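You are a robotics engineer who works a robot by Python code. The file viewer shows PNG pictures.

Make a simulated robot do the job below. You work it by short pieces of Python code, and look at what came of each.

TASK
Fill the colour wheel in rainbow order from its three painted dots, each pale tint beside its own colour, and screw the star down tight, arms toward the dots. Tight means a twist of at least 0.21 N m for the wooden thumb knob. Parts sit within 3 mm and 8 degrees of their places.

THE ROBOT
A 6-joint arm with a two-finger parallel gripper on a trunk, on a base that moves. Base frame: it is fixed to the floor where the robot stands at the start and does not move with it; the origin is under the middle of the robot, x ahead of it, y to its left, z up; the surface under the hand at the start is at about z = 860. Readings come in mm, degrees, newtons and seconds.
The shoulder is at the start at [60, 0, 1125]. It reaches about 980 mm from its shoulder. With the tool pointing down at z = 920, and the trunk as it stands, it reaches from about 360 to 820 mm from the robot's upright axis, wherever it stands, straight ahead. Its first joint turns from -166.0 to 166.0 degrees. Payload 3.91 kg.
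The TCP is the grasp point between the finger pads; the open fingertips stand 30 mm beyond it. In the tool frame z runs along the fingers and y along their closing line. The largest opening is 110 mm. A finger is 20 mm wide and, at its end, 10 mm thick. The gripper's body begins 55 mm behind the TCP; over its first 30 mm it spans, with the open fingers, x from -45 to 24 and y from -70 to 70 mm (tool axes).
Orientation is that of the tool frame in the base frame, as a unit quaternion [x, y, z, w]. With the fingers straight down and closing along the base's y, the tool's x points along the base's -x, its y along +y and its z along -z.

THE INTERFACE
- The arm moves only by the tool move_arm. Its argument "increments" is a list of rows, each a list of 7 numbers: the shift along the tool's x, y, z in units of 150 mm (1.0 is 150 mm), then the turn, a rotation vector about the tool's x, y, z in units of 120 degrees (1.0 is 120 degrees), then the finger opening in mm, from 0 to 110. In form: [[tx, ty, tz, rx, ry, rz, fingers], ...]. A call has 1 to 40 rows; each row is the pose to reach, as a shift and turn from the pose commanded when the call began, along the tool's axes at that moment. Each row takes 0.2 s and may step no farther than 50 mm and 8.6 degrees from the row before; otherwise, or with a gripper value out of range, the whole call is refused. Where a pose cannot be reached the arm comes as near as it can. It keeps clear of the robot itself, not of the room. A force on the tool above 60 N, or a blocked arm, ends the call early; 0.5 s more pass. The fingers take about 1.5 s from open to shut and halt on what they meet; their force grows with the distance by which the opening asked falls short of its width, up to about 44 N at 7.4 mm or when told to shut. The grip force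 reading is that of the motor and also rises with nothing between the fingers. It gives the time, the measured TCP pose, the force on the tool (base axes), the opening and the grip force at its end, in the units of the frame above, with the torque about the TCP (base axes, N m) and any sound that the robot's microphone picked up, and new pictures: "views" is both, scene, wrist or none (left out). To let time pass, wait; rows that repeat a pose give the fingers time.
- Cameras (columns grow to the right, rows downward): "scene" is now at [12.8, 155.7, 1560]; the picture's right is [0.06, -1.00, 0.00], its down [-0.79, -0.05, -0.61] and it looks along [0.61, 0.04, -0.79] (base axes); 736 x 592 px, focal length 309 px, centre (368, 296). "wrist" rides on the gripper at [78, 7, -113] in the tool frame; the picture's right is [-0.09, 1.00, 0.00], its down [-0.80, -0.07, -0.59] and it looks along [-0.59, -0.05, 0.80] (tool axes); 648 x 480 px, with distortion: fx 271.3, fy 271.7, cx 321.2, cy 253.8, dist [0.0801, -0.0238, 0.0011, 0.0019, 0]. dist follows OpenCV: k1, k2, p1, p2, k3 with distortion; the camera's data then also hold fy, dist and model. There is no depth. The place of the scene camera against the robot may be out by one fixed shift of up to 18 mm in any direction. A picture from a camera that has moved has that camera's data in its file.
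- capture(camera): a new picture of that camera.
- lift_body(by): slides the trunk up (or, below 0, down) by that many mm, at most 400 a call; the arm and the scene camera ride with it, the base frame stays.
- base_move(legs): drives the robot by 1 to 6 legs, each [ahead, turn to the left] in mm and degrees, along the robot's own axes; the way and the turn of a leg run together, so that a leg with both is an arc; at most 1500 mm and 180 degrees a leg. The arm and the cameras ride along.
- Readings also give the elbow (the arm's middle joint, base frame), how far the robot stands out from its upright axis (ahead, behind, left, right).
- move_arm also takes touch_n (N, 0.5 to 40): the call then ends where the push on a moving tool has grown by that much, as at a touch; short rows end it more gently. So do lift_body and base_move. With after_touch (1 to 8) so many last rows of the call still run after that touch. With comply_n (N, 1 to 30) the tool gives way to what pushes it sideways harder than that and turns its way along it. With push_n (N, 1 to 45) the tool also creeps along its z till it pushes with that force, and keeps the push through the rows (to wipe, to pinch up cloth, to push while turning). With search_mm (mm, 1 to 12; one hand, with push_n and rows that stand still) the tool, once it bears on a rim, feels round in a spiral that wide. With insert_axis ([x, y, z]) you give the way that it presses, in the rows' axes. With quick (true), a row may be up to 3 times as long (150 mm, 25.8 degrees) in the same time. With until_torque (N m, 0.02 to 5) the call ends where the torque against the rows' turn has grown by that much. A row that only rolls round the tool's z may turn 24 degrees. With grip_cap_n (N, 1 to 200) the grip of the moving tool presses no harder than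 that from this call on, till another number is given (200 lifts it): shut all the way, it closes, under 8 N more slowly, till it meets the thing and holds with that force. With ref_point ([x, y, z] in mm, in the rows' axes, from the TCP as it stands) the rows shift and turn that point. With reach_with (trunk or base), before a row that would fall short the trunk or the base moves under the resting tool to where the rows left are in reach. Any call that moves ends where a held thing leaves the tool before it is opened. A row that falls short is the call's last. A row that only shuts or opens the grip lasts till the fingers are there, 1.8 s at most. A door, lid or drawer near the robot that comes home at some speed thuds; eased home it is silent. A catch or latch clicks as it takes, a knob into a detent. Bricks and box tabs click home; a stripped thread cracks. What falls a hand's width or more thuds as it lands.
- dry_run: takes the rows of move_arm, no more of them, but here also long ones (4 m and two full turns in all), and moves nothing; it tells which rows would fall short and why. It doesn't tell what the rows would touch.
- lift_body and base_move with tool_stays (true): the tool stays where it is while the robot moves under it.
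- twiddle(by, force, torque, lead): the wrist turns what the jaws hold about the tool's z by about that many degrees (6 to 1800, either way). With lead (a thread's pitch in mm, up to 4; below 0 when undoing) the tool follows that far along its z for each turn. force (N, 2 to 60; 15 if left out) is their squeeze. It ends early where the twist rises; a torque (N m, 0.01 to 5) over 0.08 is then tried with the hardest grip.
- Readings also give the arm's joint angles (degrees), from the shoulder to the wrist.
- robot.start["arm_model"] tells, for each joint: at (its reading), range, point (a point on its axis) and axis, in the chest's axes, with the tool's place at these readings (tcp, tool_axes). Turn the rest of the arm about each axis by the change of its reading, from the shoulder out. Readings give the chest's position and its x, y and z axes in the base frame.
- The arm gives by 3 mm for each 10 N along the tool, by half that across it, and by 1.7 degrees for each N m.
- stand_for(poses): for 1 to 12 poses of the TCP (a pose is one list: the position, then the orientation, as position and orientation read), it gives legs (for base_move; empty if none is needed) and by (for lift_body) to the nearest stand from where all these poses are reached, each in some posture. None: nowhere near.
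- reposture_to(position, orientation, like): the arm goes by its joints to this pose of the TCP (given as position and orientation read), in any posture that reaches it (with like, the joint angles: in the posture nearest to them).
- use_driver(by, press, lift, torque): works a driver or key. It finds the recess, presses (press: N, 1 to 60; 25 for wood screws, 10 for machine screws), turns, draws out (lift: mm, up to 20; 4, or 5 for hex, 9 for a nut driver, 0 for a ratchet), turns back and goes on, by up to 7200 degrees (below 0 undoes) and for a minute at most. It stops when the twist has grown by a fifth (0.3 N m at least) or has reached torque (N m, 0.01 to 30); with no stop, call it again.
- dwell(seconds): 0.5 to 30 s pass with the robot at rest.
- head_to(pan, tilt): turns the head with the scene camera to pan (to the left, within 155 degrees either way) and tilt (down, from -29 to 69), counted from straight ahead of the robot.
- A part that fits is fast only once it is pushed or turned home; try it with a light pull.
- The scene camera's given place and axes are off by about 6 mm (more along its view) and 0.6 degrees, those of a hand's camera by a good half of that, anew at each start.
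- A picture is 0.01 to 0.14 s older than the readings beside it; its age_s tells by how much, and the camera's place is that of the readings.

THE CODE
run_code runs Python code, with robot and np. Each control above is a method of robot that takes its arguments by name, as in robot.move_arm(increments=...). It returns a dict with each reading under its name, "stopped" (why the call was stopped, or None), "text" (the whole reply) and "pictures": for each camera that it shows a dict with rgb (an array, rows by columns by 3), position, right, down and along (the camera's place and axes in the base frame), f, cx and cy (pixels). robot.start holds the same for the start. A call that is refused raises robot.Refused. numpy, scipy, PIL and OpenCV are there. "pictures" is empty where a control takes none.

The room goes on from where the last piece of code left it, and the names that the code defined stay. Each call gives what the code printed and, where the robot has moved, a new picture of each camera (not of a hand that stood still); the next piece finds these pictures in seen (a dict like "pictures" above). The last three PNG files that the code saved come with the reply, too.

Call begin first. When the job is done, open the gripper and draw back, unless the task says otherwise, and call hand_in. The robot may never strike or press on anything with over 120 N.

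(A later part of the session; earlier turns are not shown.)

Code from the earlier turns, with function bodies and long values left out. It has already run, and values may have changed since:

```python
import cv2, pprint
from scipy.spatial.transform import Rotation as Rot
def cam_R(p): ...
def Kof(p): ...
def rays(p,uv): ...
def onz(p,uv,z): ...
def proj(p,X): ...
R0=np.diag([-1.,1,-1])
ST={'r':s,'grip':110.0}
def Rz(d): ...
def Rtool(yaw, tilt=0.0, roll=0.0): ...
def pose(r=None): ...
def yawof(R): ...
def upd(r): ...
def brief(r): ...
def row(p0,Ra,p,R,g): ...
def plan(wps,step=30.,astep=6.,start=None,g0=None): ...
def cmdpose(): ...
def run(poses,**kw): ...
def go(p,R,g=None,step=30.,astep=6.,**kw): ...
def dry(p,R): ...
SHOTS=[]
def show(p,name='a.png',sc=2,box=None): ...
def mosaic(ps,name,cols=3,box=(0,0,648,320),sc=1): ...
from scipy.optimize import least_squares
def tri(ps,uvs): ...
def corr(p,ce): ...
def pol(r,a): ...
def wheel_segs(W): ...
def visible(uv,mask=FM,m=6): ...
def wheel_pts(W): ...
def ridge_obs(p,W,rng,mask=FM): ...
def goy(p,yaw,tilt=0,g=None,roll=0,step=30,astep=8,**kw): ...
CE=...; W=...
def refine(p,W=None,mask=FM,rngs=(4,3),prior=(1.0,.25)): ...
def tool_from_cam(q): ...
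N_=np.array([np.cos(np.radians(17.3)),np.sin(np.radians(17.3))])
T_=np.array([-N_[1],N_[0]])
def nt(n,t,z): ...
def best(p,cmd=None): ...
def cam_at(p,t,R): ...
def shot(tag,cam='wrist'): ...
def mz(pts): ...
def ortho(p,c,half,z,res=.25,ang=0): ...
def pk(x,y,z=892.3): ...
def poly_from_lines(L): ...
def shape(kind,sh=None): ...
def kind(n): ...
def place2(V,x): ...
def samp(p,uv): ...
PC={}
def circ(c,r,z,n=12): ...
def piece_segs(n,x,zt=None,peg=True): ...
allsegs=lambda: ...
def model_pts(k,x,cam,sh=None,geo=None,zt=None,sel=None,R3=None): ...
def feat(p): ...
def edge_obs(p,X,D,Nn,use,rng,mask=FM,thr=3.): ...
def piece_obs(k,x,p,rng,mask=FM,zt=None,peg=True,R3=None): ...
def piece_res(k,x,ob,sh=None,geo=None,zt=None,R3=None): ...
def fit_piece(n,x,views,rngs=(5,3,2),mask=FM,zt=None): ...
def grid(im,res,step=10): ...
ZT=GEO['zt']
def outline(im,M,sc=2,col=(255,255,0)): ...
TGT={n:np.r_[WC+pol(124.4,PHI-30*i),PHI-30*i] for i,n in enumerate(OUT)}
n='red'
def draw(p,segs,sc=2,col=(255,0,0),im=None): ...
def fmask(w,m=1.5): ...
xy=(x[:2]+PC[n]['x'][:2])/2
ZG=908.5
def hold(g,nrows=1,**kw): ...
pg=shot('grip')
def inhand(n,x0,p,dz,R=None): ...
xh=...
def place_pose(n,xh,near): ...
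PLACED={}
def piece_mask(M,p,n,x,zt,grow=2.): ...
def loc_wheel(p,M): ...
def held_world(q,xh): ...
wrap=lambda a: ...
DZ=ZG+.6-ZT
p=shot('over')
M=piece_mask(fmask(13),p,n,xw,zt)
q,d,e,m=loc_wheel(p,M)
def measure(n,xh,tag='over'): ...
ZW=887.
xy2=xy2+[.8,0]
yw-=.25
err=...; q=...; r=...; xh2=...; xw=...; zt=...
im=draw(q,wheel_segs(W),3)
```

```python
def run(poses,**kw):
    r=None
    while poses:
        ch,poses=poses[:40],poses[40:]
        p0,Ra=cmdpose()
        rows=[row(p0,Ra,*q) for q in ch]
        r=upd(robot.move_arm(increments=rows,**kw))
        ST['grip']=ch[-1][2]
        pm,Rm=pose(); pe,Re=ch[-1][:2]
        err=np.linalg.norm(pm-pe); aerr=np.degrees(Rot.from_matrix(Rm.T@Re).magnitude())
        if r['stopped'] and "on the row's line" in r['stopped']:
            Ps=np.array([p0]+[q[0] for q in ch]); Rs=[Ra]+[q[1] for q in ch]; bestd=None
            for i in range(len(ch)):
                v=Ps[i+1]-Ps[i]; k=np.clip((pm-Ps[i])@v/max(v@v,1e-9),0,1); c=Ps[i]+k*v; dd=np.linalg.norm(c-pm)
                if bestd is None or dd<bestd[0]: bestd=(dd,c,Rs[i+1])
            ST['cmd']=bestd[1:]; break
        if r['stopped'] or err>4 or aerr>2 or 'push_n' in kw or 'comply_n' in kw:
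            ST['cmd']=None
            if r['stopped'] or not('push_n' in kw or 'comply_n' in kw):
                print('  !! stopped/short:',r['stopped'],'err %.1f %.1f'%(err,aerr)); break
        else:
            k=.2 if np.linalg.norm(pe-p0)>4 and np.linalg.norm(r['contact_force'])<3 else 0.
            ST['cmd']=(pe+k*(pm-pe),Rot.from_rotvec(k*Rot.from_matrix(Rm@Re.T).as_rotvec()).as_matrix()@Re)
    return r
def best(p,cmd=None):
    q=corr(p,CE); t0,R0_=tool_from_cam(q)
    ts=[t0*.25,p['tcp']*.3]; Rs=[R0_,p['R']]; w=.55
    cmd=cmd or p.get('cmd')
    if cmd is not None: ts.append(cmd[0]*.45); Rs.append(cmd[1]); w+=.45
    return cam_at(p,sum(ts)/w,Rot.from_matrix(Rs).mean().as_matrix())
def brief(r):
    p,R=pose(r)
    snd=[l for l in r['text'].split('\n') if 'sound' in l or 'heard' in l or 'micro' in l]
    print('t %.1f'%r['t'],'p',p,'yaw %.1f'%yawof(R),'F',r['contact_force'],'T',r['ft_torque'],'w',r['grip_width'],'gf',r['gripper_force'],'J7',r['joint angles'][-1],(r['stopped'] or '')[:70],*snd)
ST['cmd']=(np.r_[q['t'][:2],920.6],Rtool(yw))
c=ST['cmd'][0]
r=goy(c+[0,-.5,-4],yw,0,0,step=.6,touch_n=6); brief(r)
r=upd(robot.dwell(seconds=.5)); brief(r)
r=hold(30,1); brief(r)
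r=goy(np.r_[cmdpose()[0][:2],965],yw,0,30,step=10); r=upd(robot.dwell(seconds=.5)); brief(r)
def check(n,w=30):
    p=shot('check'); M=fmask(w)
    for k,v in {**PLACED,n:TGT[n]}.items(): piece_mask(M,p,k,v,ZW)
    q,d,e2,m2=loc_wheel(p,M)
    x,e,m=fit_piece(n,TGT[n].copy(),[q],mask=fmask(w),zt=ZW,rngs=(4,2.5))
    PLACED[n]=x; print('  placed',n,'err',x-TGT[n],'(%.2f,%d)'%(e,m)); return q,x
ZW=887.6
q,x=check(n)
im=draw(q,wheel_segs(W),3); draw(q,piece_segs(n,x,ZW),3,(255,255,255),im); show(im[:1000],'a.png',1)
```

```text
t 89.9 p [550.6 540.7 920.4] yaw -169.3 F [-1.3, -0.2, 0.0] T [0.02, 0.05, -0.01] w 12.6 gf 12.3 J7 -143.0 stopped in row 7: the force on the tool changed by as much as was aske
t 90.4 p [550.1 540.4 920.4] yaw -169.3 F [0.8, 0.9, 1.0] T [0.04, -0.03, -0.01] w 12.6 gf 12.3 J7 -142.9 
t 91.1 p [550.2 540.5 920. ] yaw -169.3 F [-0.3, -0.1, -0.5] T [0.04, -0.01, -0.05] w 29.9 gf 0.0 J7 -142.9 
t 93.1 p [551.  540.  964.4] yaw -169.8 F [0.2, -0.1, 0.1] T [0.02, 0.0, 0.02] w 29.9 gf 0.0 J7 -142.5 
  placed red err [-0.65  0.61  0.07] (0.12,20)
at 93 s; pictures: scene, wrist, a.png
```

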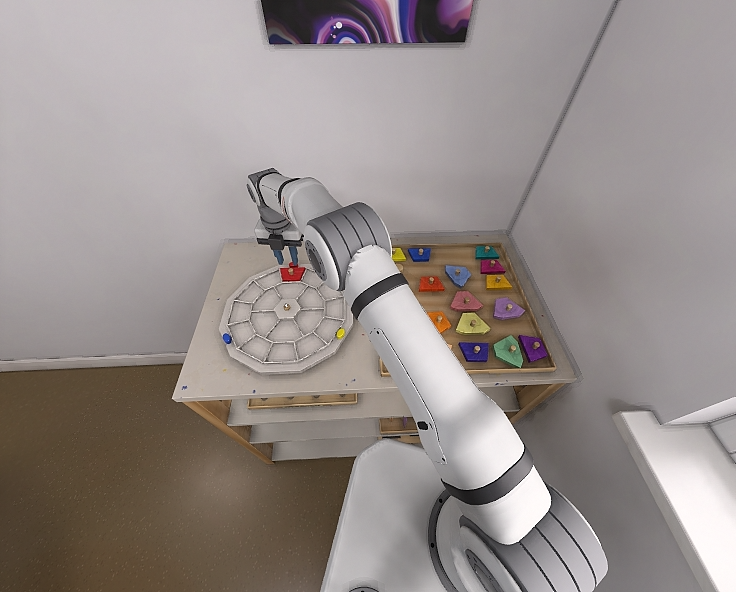

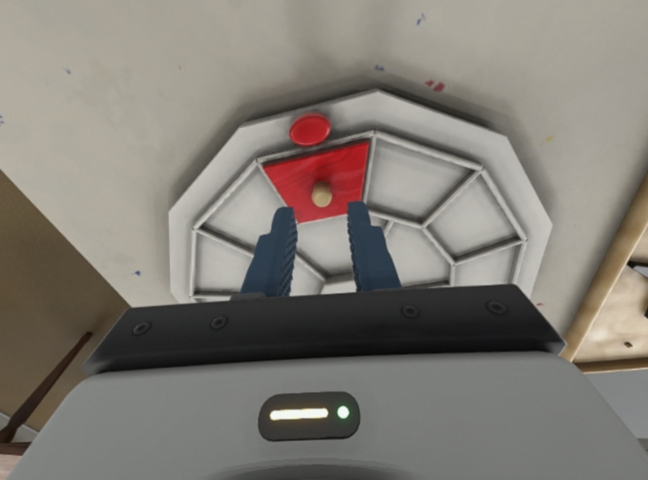

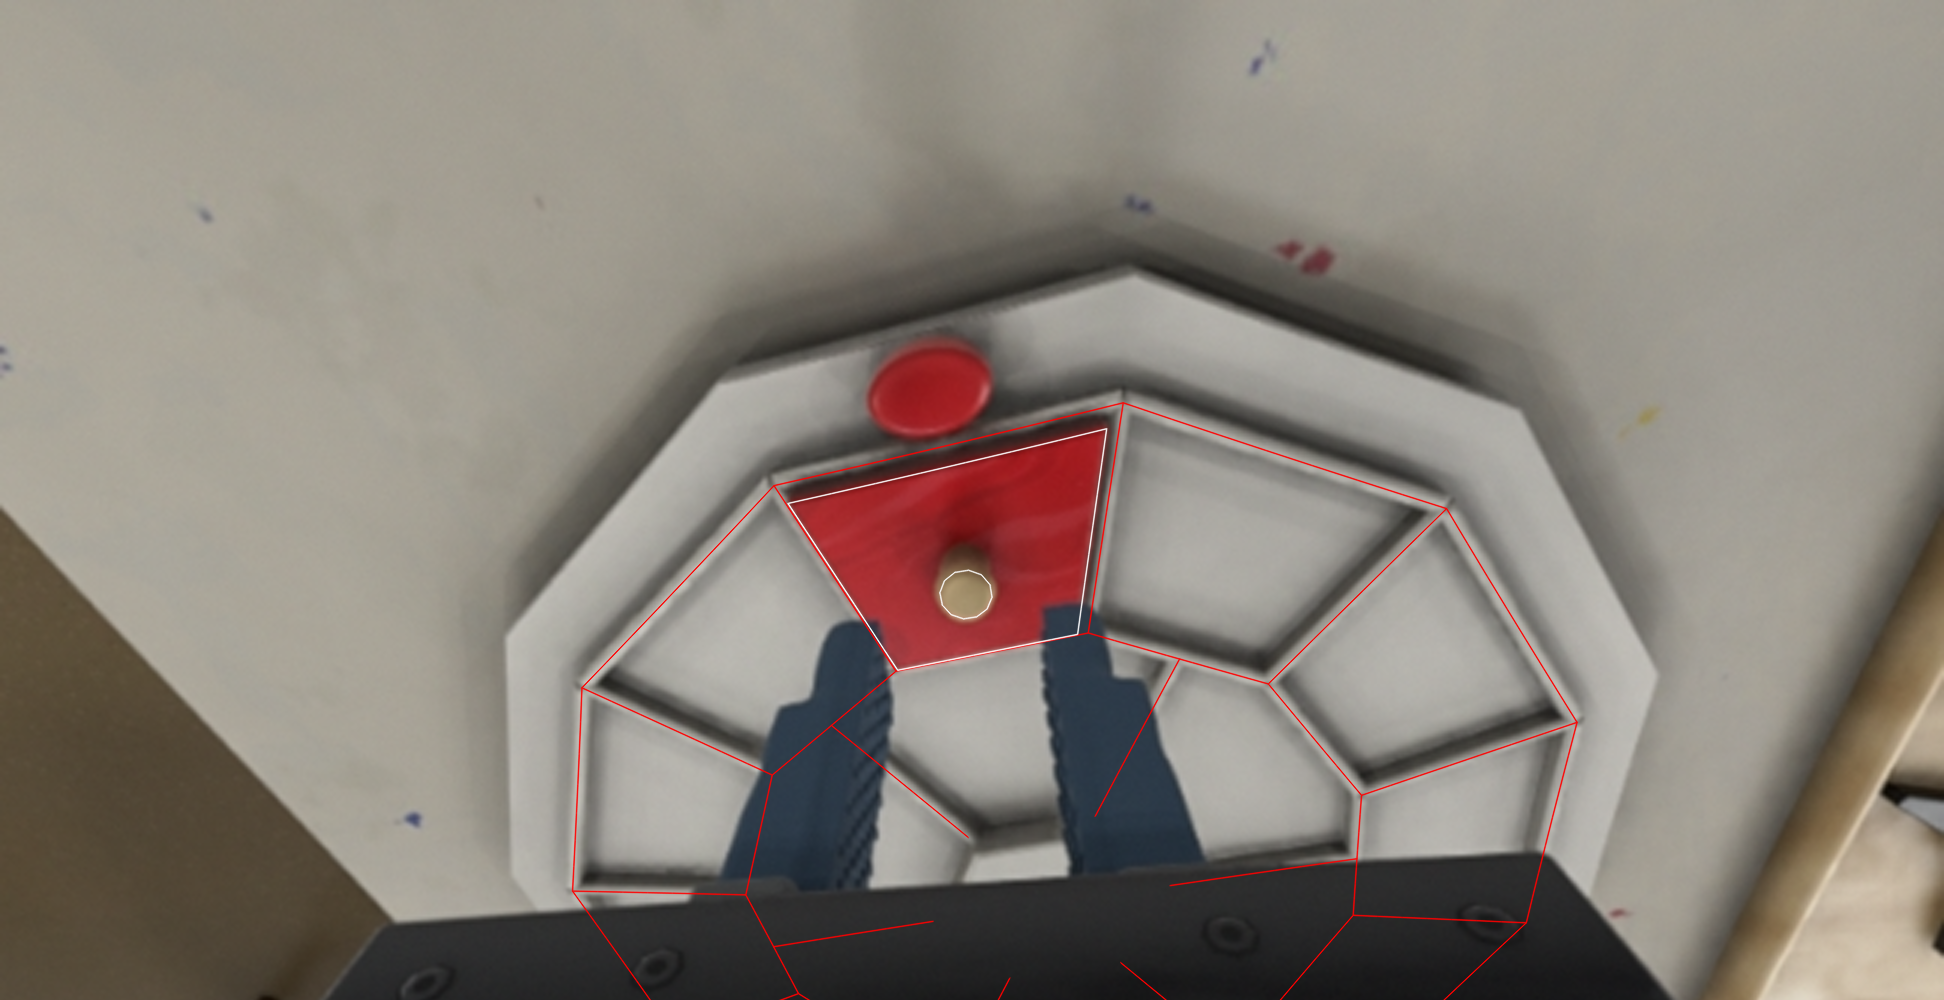

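```python
ZS=985; ZW=887.3; DZ=32.6; ZG=908.9
def via(xy): return np.r_[nt(min(xy@N_,640),max(xy@N_*0+xy@T_,-50),0)[:2],ZS]
def ok(r):
    if r['stopped']: brief(r); raise RuntimeError(r['stopped'])
    return r
def settle(t=.5): return upd(robot.dwell(seconds=t))
LOG=[]
def pick(n,yaw):
    x=PC[n]['x']; xy=x[:2]
    ok(goy(np.r_[cmdpose()[0][:2],ZS],ST['yaw'],0,34))
    ok(goy(via(xy),yaw,0,34,step=35)); ok(goy(np.r_[xy,ZS],yaw,0,34,step=30))
    ok(goy(np.r_[xy,935],yaw,0,34,step=17)); settle()
    p=shot('hover'); x1,e,m=fit_piece(n,x.copy(),[p],mask=fmask(34)); print(n,'seen',x1-x,'(%.2f,%d)'%(e,m))
    LOG.append(draw(p,piece_segs(n,x1),2,(255,255,255))[200:600,400:900])
    if np.abs(x1-x)[:2].max()>3 or abs(x1[2]-x[2])>4: raise RuntimeError('piece not where expected')
    x=PC[n]['x']=.35*x+.65*x1; xy=x[:2]
    ok(goy(np.r_[xy,ZG],yaw,0,34,step=5,touch_n=6))
    r=hold(0,2,grip_cap_n=15); brief(r)
    if not 11<r['grip_width']<14.5: raise RuntimeError('grip width')
    ok(goy(np.r_[xy,ZG+15],yaw,0,0,step=4)); ok(goy(np.r_[xy,ZS],yaw,0,0,step=20))
    ST['xh']=np.array([0,0,x[2]-yaw]); ST['from']=xy
def carry(n):
    xh=ST['xh']; az=np.degrees(np.arctan2(TGT[n][1],TGT[n][0]-60))
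    xy2,yw=place_pose(n,xh,az); assert abs(az-yw)<168
    ok(goy(via(ST['from']),ST['yaw'],0,0,step=30)); ok(goy(np.r_[xy2,ZS],yw,0,0,step=30))
    ok(goy(np.r_[xy2,936],yw,0,0,step=15)); settle()
    for it in range(4):
        err,xh2,q,xw,zt=measure(n,xh)
        if np.abs(xh2-ST['xh'])[:2].max()>3 or abs(xh2[2]-ST['xh'][2])>6: 
            LOG.append(draw(q,piece_segs(n,xw,zt),2,(255,255,255))[200:600,400:900]); raise RuntimeError('odd hold')
        xh=xh2
        c=cmdpose()[0]; xy2=c[:2]-.75*err[:2]; yw=yw-.75*err[2]
        if np.linalg.norm(err[:2])<.9 and abs(err[2])<.8: break
        ok(goy(np.r_[xy2,max(932,c[2]-2)],yw,0,0,step=3)); settle()
    ST['xh']=xh; return xy2,yw
def lower(n,xy2,yw):
    ok(goy(np.r_[xy2,929],yw,0,0,step=3))
    r=goy(np.r_[xy2,914],yw,0,0,step=1.2,touch_n=5); brief(r)
    if not r['stopped']: raise RuntimeError('no touch')
    settle(); err,xh2,q,xw,zt=measure(n,ST['xh'],'down')
    LOG.append(draw(q,piece_segs(n,xw,zt),2,(255,255,255))[200:600,400:900])
    if q['t'][2]>921.6: raise RuntimeError('high %.1f'%q['t'][2])
def release(n):
    r=hold(30,1); ok(goy(np.r_[cmdpose()[0][:2],965],ST['yaw'],0,30,step=10)); settle()
    q,x=check(n); LOG.append(draw(q,piece_segs(n,x,ZW),2,(255,255,255))[200:600,400:900])
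def do(lst):
    LOG.clear()
    try:
        for n,yaw in lst:
            pick(n,yaw); a=carry(n); lower(n,*a); release(n)
    finally:
        if LOG: mosaic(LOG,'a.png',3,(0,0,500,400))
do([('redorange',17)])
```

```text
redorange seen [ 0.97  0.82 -0.22] (0.20,27)
t 104.8 p [630.6 142.8 910. ] yaw 16.8 F [-0.1, -0.1, 1.0] T [0.02, 0.0, 0.02] w 12.7 gf 13.5 J7 -2.5 
  xh [  0.44  -0.08 179.56] (0.41,17) d [-0.63  1.07  0.05] (0.59,44) err [-1.82  0.94 -0.48] ztop 903.7
  xh [  0.43  -0.13 179.46] (0.36,17) d [-0.72  0.6   0.16] (0.55,42) err [-0.17  0.1  -0.14] ztop 901.6
t 118.5 p [555.  474.9 920.3] yaw 168.3 F [0.2, 0.0, 1.0] T [0.04, -0.01, 0.0] w 12.7 gf 13.3 J7 -124.4 stopped in row 11: the force on the tool changed by as much as was ask
  xh [  0.63  -0.04 179.71] (0.16,19) d [-0.74  0.33  0.12] (0.39,29) err [ 0.42 -0.16  0.1 ] ztop 888.0
  placed redorange err [-0.03  0.04 -0.08] (0.22,23)
at 121 s; pictures: scene, wrist, a.png
```

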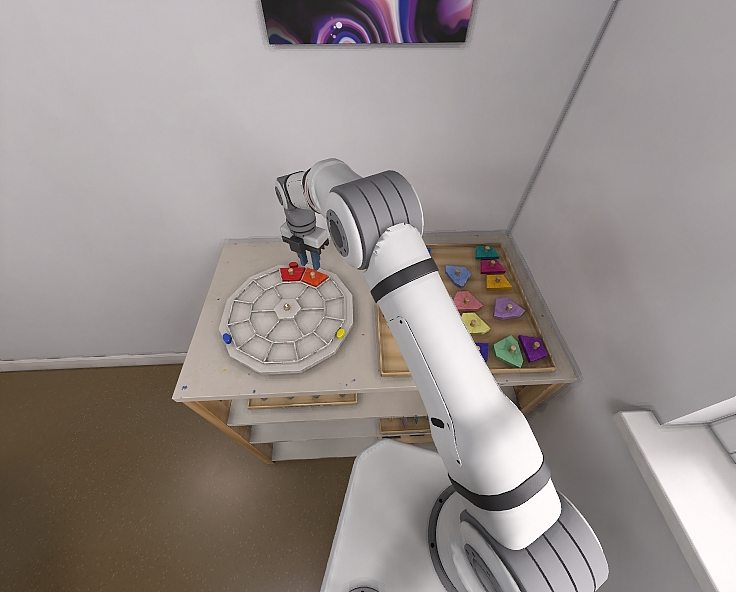

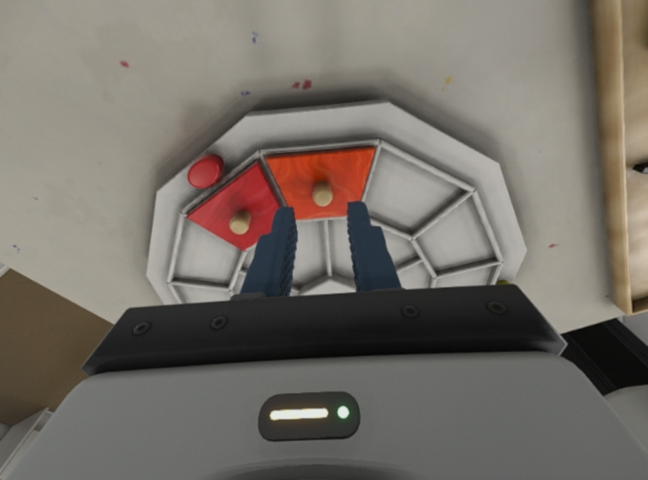

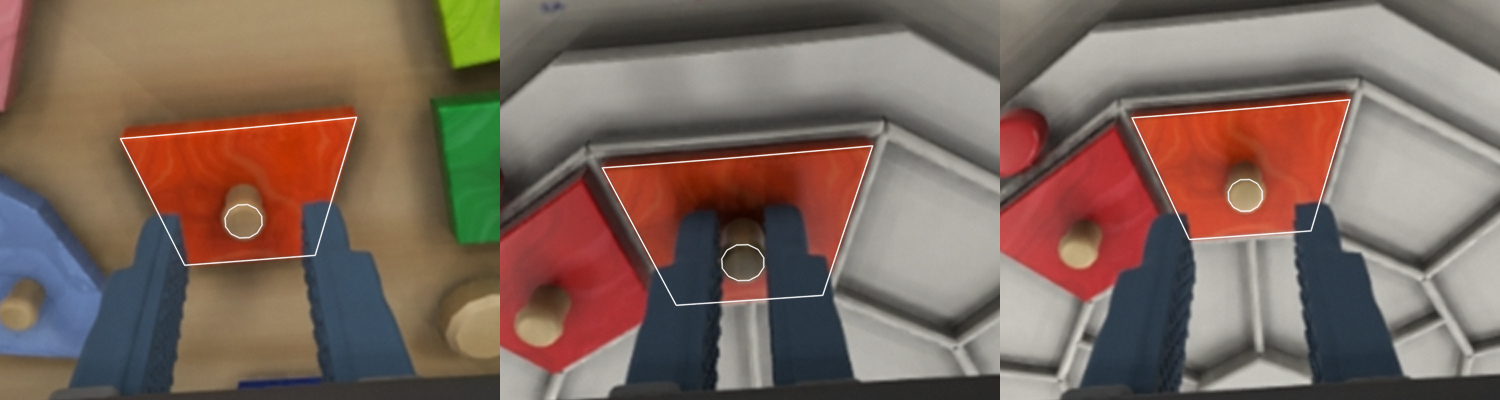

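```python
do([('orange',-10)])
xy=PC['amber']['x'][:2]
ok(goy(np.r_[cmdpose()[0][:2],ZS],ST['yaw'],0,34)); ok(goy(via(xy),17,0,34,step=35))
r=ok(goy(np.r_[xy+45*T_,ZS],17,0,34,step=20)); brief(r); print(r['stands out'])
r=upd(robot.head_to(pan=-5,tilt=45)); show(r['pictures']['scene'],'b.png',4,(250,150,600,420))
```

```text
orange seen [-0.18 -0.51 -0.08] (0.06,18)
t 132.7 p [506.4 104.6 907.6] yaw -10.0 F [-0.6, 0.6, -1.5] T [0.02, 0.03, -0.02] w 12.9 gf 12.7 J7 23.8 
  xh [  0.05   0.21 133.7 ] (0.33,18) d [-0.98  1.06  0.04] (0.77,62) err [-1.43  0.57 -0.92] ztop 902.9
  xh [  0.03   0.22 133.74] (0.32,18) d [-0.97  0.93  0.09] (0.76,59) err [ 0.02  0.96 -0.19] ztop 901.9
  xh [  0.05   0.2  133.65] (0.32,18) d [-1.26  1.28  0.04] (0.68,55) err [-0.56  0.02 -0.24] ztop 900.0
t 148.5 p [524.4 416.9 921.2] yaw -175.4 F [-0.7, 1.0, 0.5] T [0.0, -0.01, -0.01] w 12.9 gf 12.4 J7 -142.9 stopped in row 11: the force on the tool changed by as much as was ask
  xh [  0.44  -0.44 132.24] (0.21,16) d [-1.01  1.31 -0.14] (0.68,53) err [-0.33  0.85 -1.2 ] ztop 888.2
  placed orange err [0.42 0.33 0.02] (0.31,27)
t 159.2 p [675.8  -0.8 985.3] yaw 16.8 F [-1.1, -0.1, 0.8] T [-0.01, -0.06, 0.0] w 33.9 gf 0.0 J7 -17.1 
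[724.0, 260.0, 263.0, 263.0]
at 160 s; pictures: scene, wrist, a.png, b.png
```

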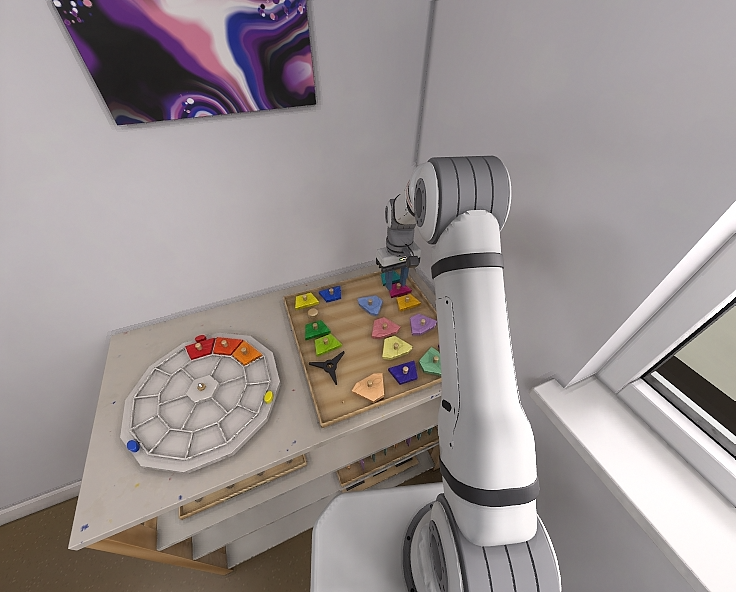

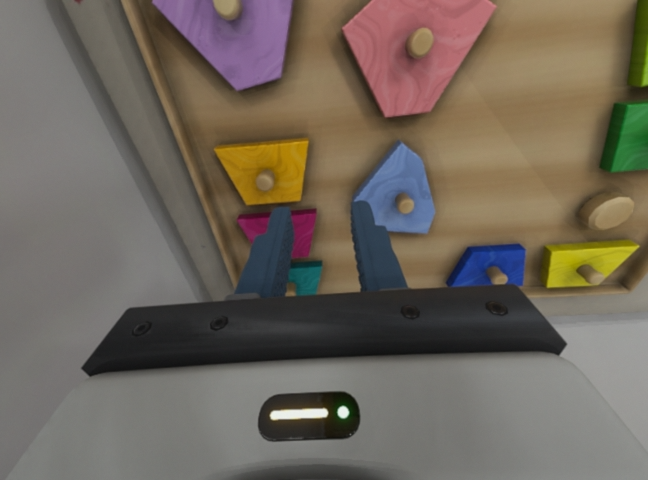

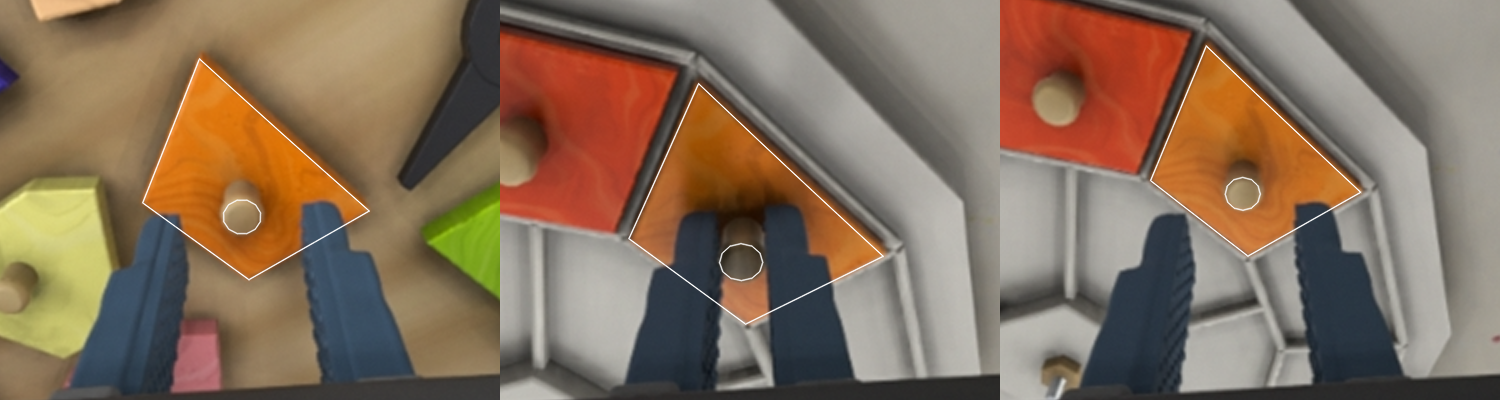

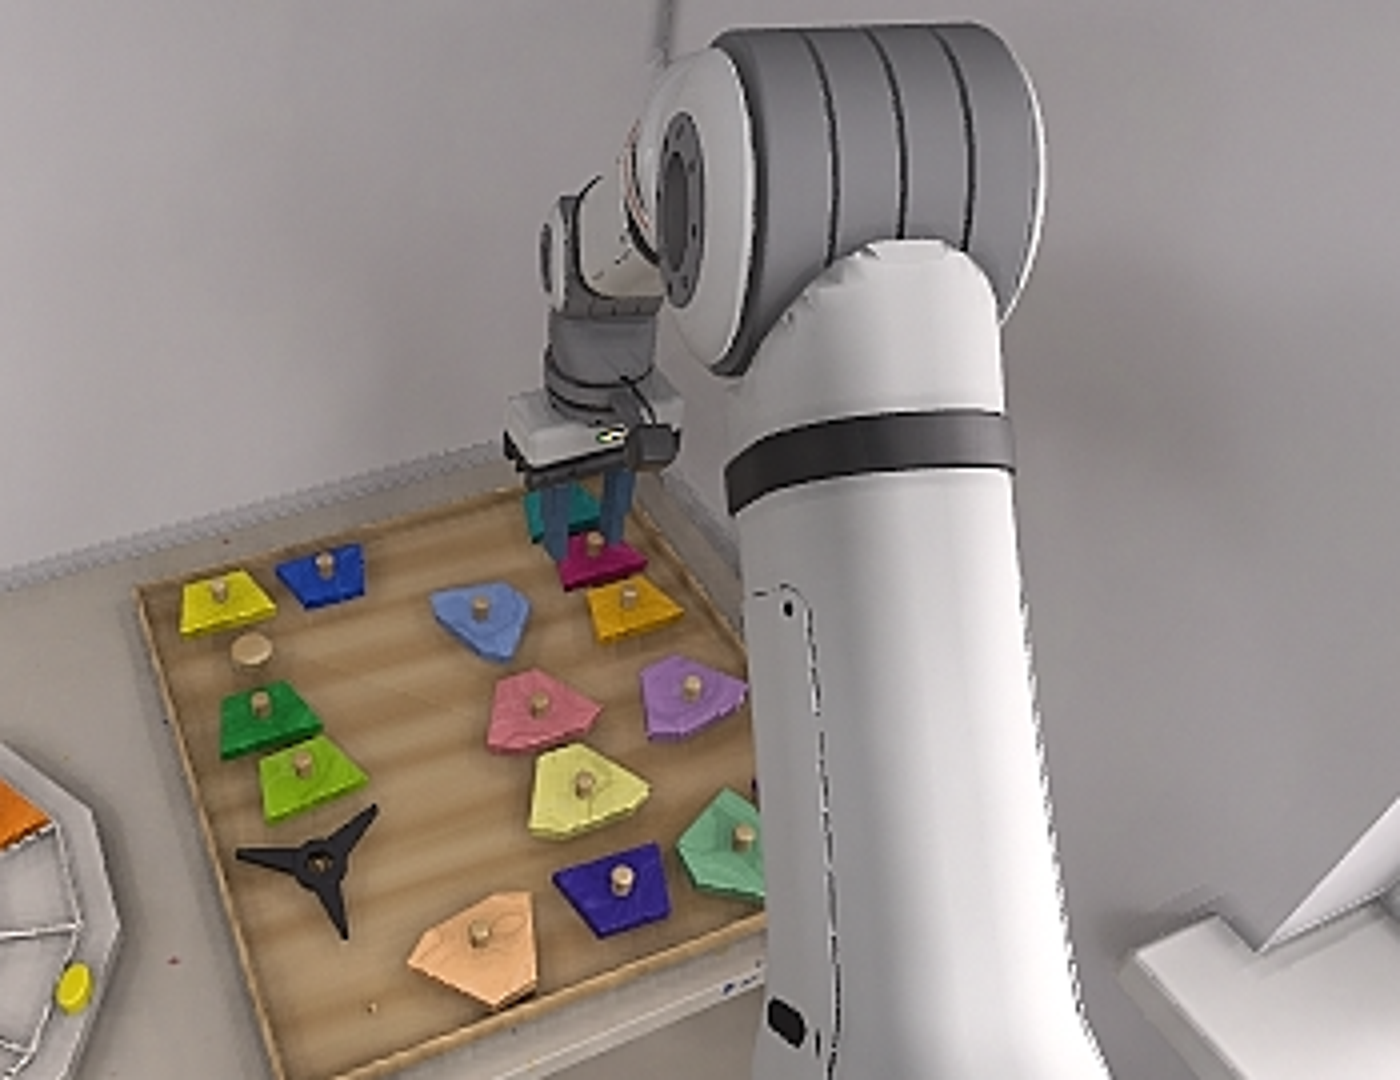

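```python
def refit_wheel(shots,free=(0,1,2),W0=None):
    Wn=(W if W0 is None else W0).copy(); ps=[];Ms=[]
    for p in shots:
        q=best(p); M=fmask(p['grip'])
        for k,v in PLACED.items(): piece_mask(M,q,k,v,ZW)
        ps.append(q); Ms.append(M)
    free=list(free)
    for rng in (5,3):
        OB=[]
        for q,M in zip(ps,Ms):
            X,_=wheel_pts(Wn); c=(X-q['position'])@cam_R(q); fr=(c[:,2]>10)&(np.linalg.norm(c[:,:2],axis=1)<1.6*c[:,2])
            i,u,nn=ridge_obs(q,Wn,rng,M); k=fr[i]; OB.append((i[k],u[k],nn[k]))
        def f(x):
            w=Wn.copy(); w[free]=x; X,_=wheel_pts(w)
            return np.concatenate([((proj(q,X[i])-u)*nn).sum(1) for q,(i,u,nn) in zip(ps,OB)])
        o=least_squares(f,Wn[free],loss='soft_l1',f_scale=.7); Wn[free]=o.x
    return Wn,np.median(np.abs(o.fun)),len(o.fun)
print(W)
for p in SHOTS:
    if p['tag'] in('check','over','down'): print(p['tag'],p['tcp'],*refit_wheel([p]))
p=[p for p in SHOTS if p['tag']=='check'][-1]
show(draw(best(p),wheel_segs(W),3)[:1000],'a.png',1)
```

```text
[431.33 501.25  17.94 883.76  97.65 151.5 ]
over [548.4 539.5 938.2] [432.24 500.83  17.9  883.76  97.65 151.5 ] 0.23054183257358274 34
over [549.4 539.1 928.5] [432.76 501.31  17.5  883.76  97.65 151.5 ] 0.37846994826165375 30
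over [550.5 540.6 920.5] [431.72 501.28  17.7  883.76  97.65 151.5 ] 0.30540820394671786 31
check [551.  540.  964.4] [432.02 500.81  18.11 883.76  97.65 151.5 ] 0.22779048675754704 37
over [552.1 474.8 937. ] [432.27 500.24  17.31 883.76  97.65 151.5 ] 0.5573455689198917 33
over [553.6 474.7 934.5] [432.46 500.75  17.34 883.76  97.65 151.5 ] 0.6809080902858722 34
down [555.  474.8 920.3] [432.9  501.23  17.25 883.76  97.65 151.5 ] 0.7197793271506762 26
check [554.5 474.8 964.8] [431.32 500.3   17.8  883.76  97.65 151.5 ] 0.42312152726857943 45
over [522.7 417.4 935.7] [432.37 499.77  18.26 883.76  97.65 151.5 ] 0.5688695645294432 63
over [525.1 418.9 934.6] [432.38 499.86  18.22 883.76  97.65 151.5 ] 0.5987106833134704 60
over [524.6 416.2 933.2] [432.71 499.66  18.26 883.76  97.65 151.5 ] 0.5657206817323202 58
down [524.4 416.9 921.2] [432.36 499.89  18.36 883.76  97.65 151.5 ] 0.6772028216919692 54
check [525.2 416.9 964.2] [433.09 499.52  18.46 883.76  97.65 151.5 ] 0.5126275116201222 71
at 160 s; pictures: a.png
```

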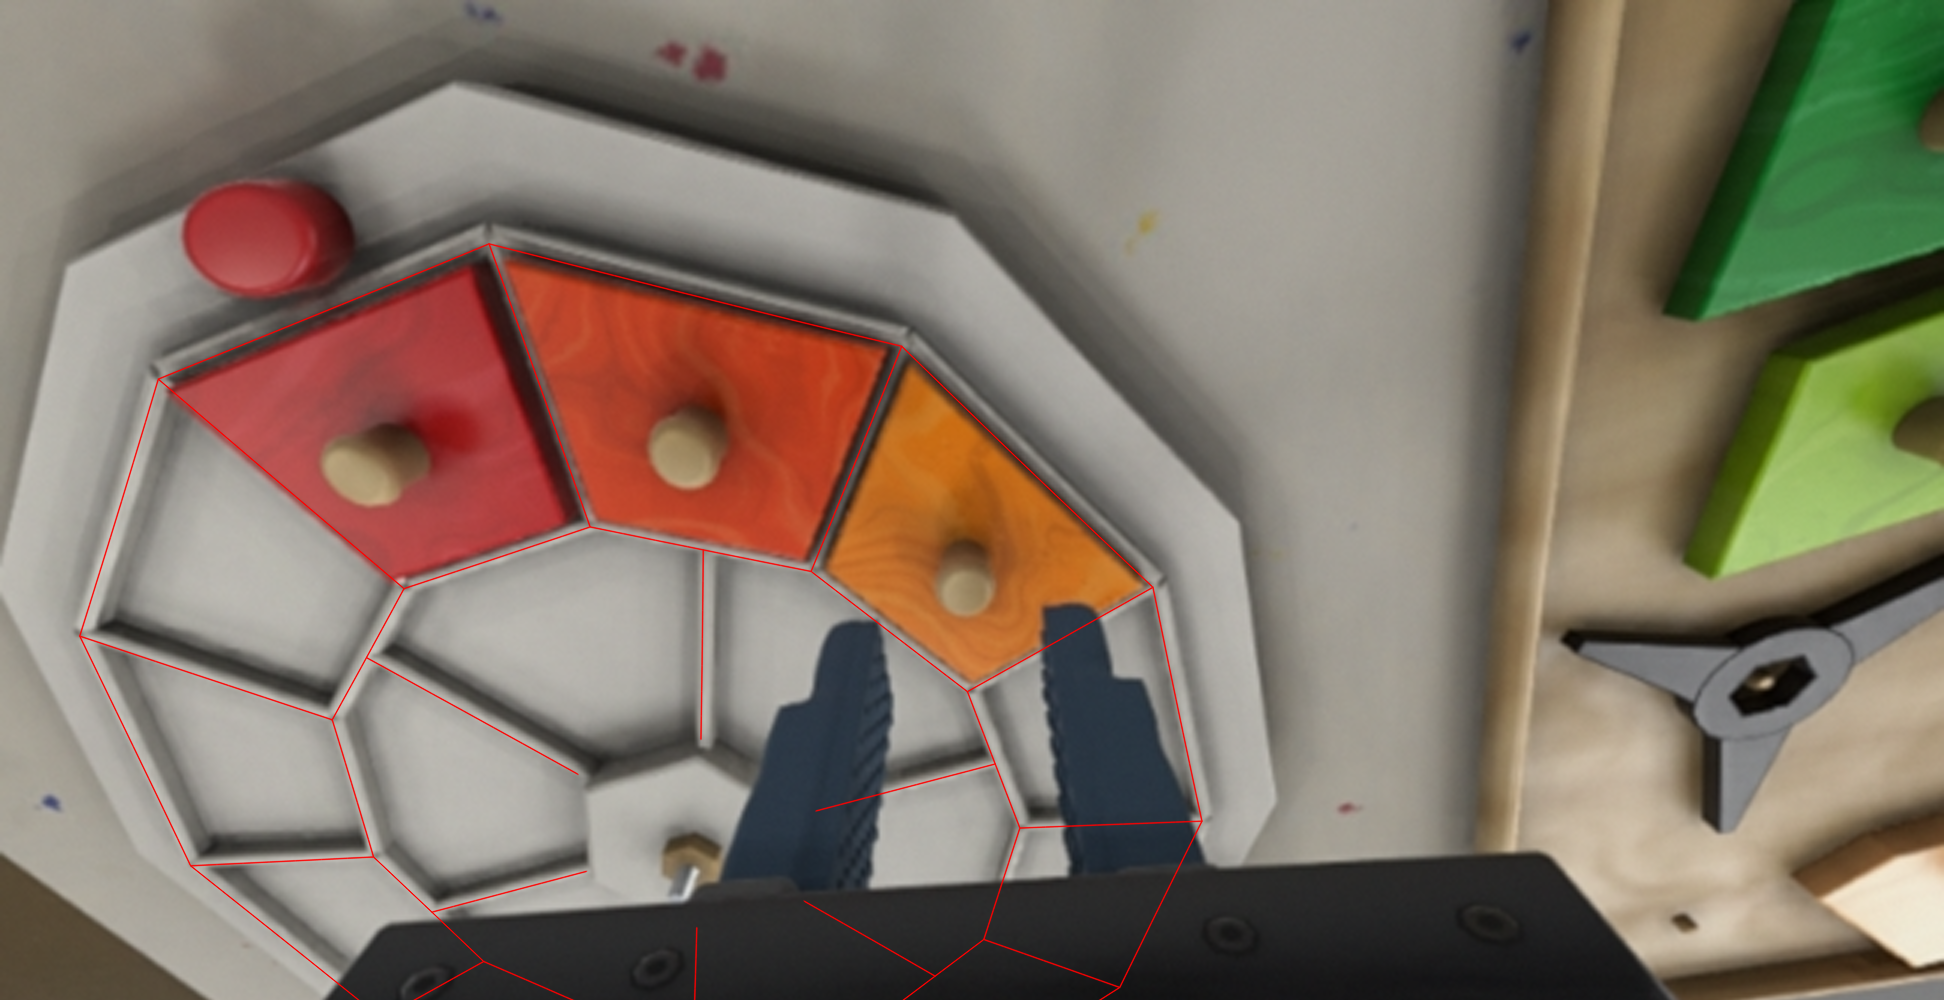

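```python
_loc=loc_wheel
def loc_wheel(p,M):
    q,d,e,m=_loc(p,M); d=d*.5
    return cam_at(p,p['t']+d[:3],Rot.from_rotvec(d[3:],degrees=True).as_matrix()@p['Rt']),d,e,m
robot.head_to(pan=15,tilt=52)
do([('amber',17),('yellow',17)])
```

```text
amber seen [-0.68  0.51  0.17] (0.18,27)
t 170.7 p [688.  -43.7 909.6] yaw 17.4 F [0.1, -0.1, 1.0] T [0.01, -0.01, 0.0] w 12.7 gf 13.5 J7 -21.1 
  xh [ -0.97  -0.01 179.59] (0.48,19) d [ 0.1   0.47 -0.32] (0.77,39) err [ 0.54 -0.46 -0.38] ztop 902.9
t 183.2 p [470.4 384.3 920.7] yaw 108.4 F [0.1, 0.6, 1.3] T [0.0, -0.01, 0.01] w 12.7 gf 13.9 J7 -64.9 stopped in row 10: the force on the tool changed by as much as was ask
  xh [ -1.04   0.1  179.36] (0.32,19) d [-0.05  0.57  0.03] (0.44,34) err [ 0.42  0.33 -0.11] ztop 887.7
  placed amber err [-0.41  0.64 -0.11] (0.10,21)
yellow seen [ 0.21 -0.67 -0.7 ] (0.13,27)
t 196.7 p [723.5 273.6 909.9] yaw 17.0 F [-0.3, -0.1, 1.0] T [0.0, 0.02, 0.01] w 12.7 gf 13.3 J7 5.6 
  xh [ -1.5    0.08 179.76] (0.31,19) d [ 0.46  0.47 -0.08] (0.36,35) err [-0.15 -1.3  -0.53] ztop 903.2
  xh [ -1.48   0.04 179.66] (0.32,19) d [ 0.25  0.59 -0.06] (0.30,36) err [-0.27 -0.12  0.04] ztop 901.3
t 208.7 p [405.2 381.2 921.6] yaw 78.4 F [0.2, -0.3, -0.2] T [0.02, 0.0, 0.02] w 12.7 gf 13.6 J7 -30.8 stopped in row 10: the force on the tool changed by as much as was ask
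  xh [ -1.32   0.2  180.04] (0.18,14) d [ 0.17  0.6  -0.23] (0.35,33) err [0.18 0.54 0.43] ztop 888.8
  placed yellow err [ 0.91  1.05 -0.02] (0.10,21)
at 212 s; pictures: scene, wrist, a.png
```

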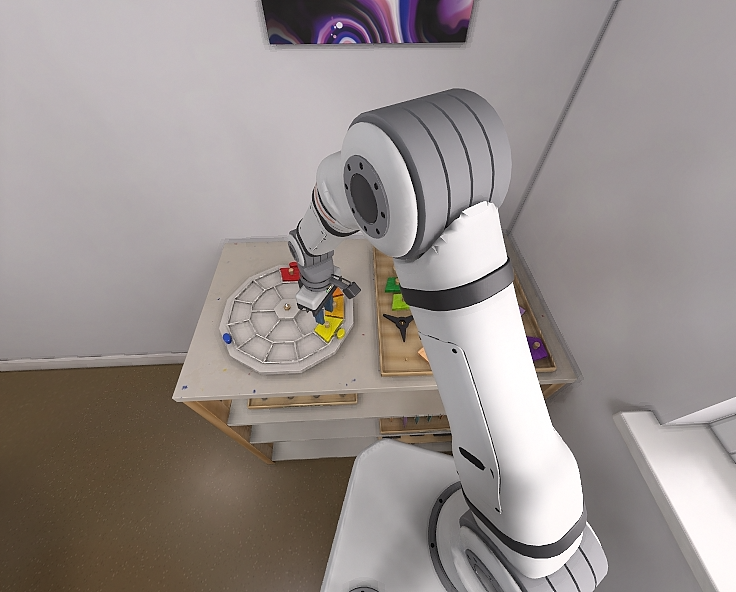

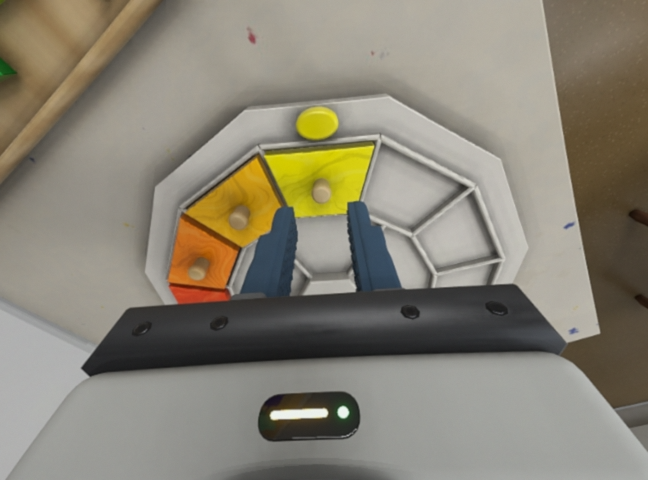

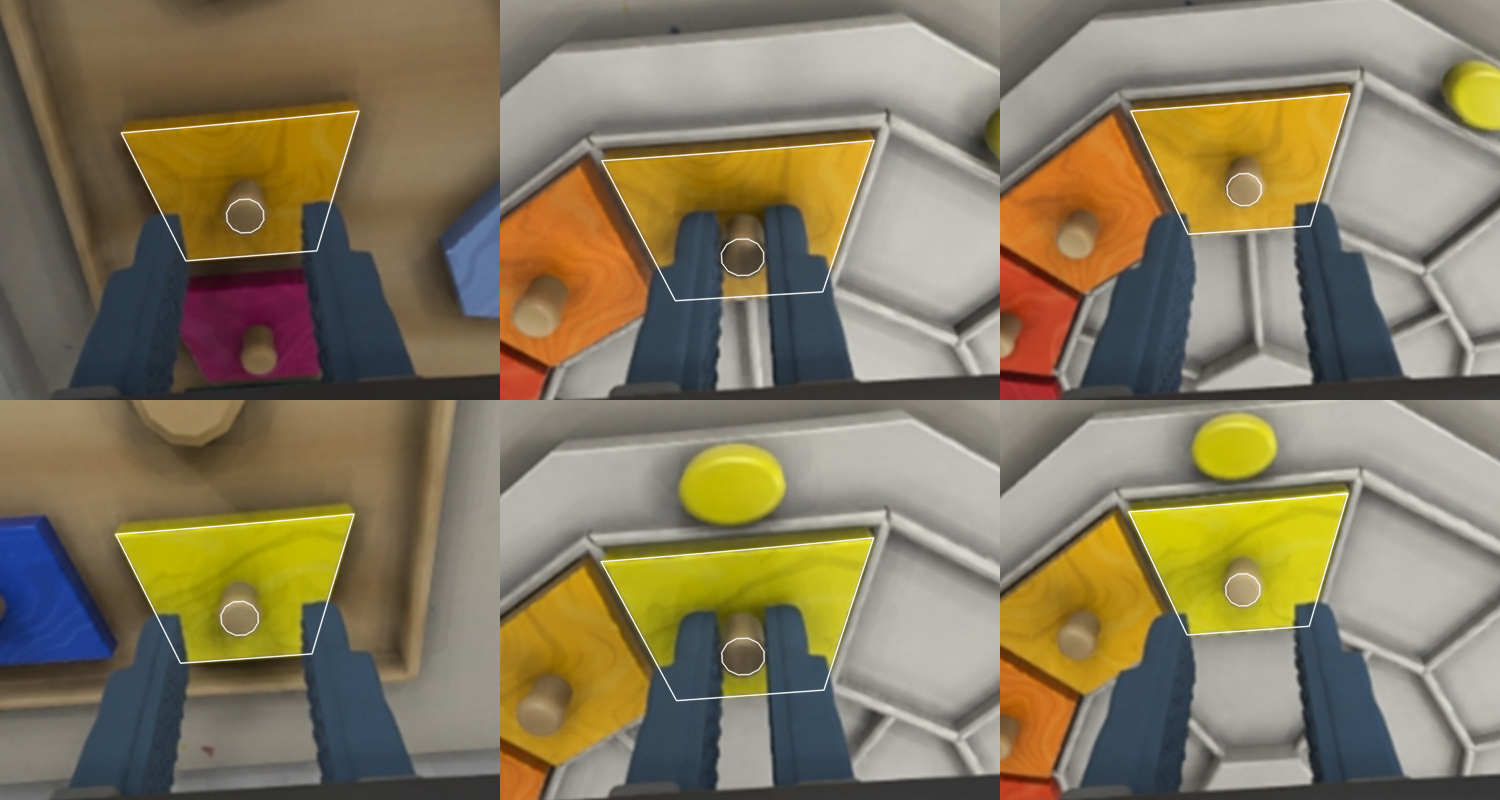

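```python
def lower(n,xy2,yw):
    ok(goy(np.r_[xy2,929],yw,0,0,step=3))
    r=goy(np.r_[xy2,914],yw,0,0,step=1.2,touch_n=5); brief(r)
    if not r['stopped']: raise RuntimeError('no touch')
    settle(); err,xh2,q,xw,zt=measure(n,ST['xh'],'down')
    LOG.append(draw(q,piece_segs(n,xw,zt),2,(255,255,255))[200:600,400:900])
    if q['t'][2]>922.2: raise RuntimeError('high %.1f'%q['t'][2])
do([('lime',17),('green',17),('teal',17)])
```

```text
lime seen [0.86 0.18 0.4 ] (0.20,25)
t 220.1 p [549.2 207.4 910.4] yaw 17.0 F [-0.4, 0.0, 0.9] T [-0.01, 0.0, 0.02] w 12.6 gf 12.1 J7 5.6 
  xh [ -0.88  -0.12 185.29] (0.35,19) d [ 0.33  0.65 -0.08] (0.21,42) err [-0.32 -0.09 -0.13] ztop 902.9
t 230.4 p [349.6 408.4 921.8] yaw 42.6 F [0.9, -0.4, 1.6] T [0.06, 0.0, 0.0] w 12.6 gf 12.4 J7 12.3 stopped in row 9: the force on the tool changed by as much as was aske
  xh [ -1.03   0.09 185.32] (0.40,19) d [ 0.32  0.36 -0.05] (0.16,37) err [ 0.34 -0.24 -0.04] ztop 888.7
  placed lime err [1.11 0.36 0.09] (0.12,22)
green seen [ 0.35  0.09 -0.09] (0.12,27)
t 242.6 p [603.3 237.  909.1] yaw 17.1 F [0.0, -0.7, 0.6] T [0.02, -0.01, 0.01] w 12.8 gf 13.1 J7 6.5 
  xh [  0.77  -0.1  180.06] (0.19,14) d [ 0.75  0.16 -0.09] (0.27,37) err [1.89 0.8  0.25] ztop 902.8
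  xh [  0.81   0.06 180.32] (0.11,12) d [0.48 0.29 0.01] (0.22,34) err [0.3  0.56 0.44] ztop 901.1
t 254.9 p [312.4 462.9 921.4] yaw 17.5 F [-0.1, -0.3, 0.6] T [0.01, -0.01, 0.02] w 12.8 gf 13.4 J7 43.9 stopped in row 11: the force on the tool changed by as much as was ask
  xh [  0.79   0.07 180.59] (0.30,18) d [ 0.5   0.01 -0.3 ] (0.30,33) err [0.34 0.22 0.23] ztop 888.3
  placed green err [ 0.2  -0.67  0.06] (0.25,27)
teal seen [ 0.73 -0.66  2.32] (0.11,21)
t 269.9 p [807.   -8.8 907.4] yaw 17.0 F [-1.0, 0.0, 0.8] T [-0.02, 0.0, -0.02] w 12.7 gf 13.3 J7 -17.6 
  xh [  1.04  -0.24 179.85] (0.25,12) d [ 0.4   0.05 -0.38] (0.28,41) err [ 1.98 -0.52  0.32] ztop 903.0
  xh [  1.07  -0.3  179.74] (0.27,12) d [ 0.26  0.01 -0.18] (0.28,40) err [ 0.53  0.53 -0.22] ztop 901.4
t 283.4 p [308.8 528.6 925.1] yaw -11.7 F [1.7, -0.5, -0.4] T [-0.04, -0.13, -0.01] w 12.7 gf 13.7 J7 76.4 stopped in row 7: the force on the tool changed by as much as was aske
  xh [  1.1   -0.11 179.39] (0.10,12) d [ 0.62  0.1  -0.31] (0.29,37) err [ 0.41  0.28 -0.17] ztop 892.2
Traceback (most recent call last):
  File "code27", line 9, in <module>
    do([('lime',17),('green',17),('teal',17)])
    ~~^^^^^^^^^^^^^^^^^^^^^^^^^^^^^^^^^^^^^^^^
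  File "code23", line 51, in do
    pick(n,yaw); a=carry(n); lower(n,*a); release(n)
                             ~~~~~^^^^^^
  File "code27", line 8, in lower
    if q['t'][2]>922.2: raise RuntimeError('high %.1f'%q['t'][2])
                        ^^^^^^^^^^^^^^^^^^^^^^^^^^^^^^^^^^^^^^^^^
RuntimeError: high 924.8
at 284 s; pictures: scene, wrist, a.png
```

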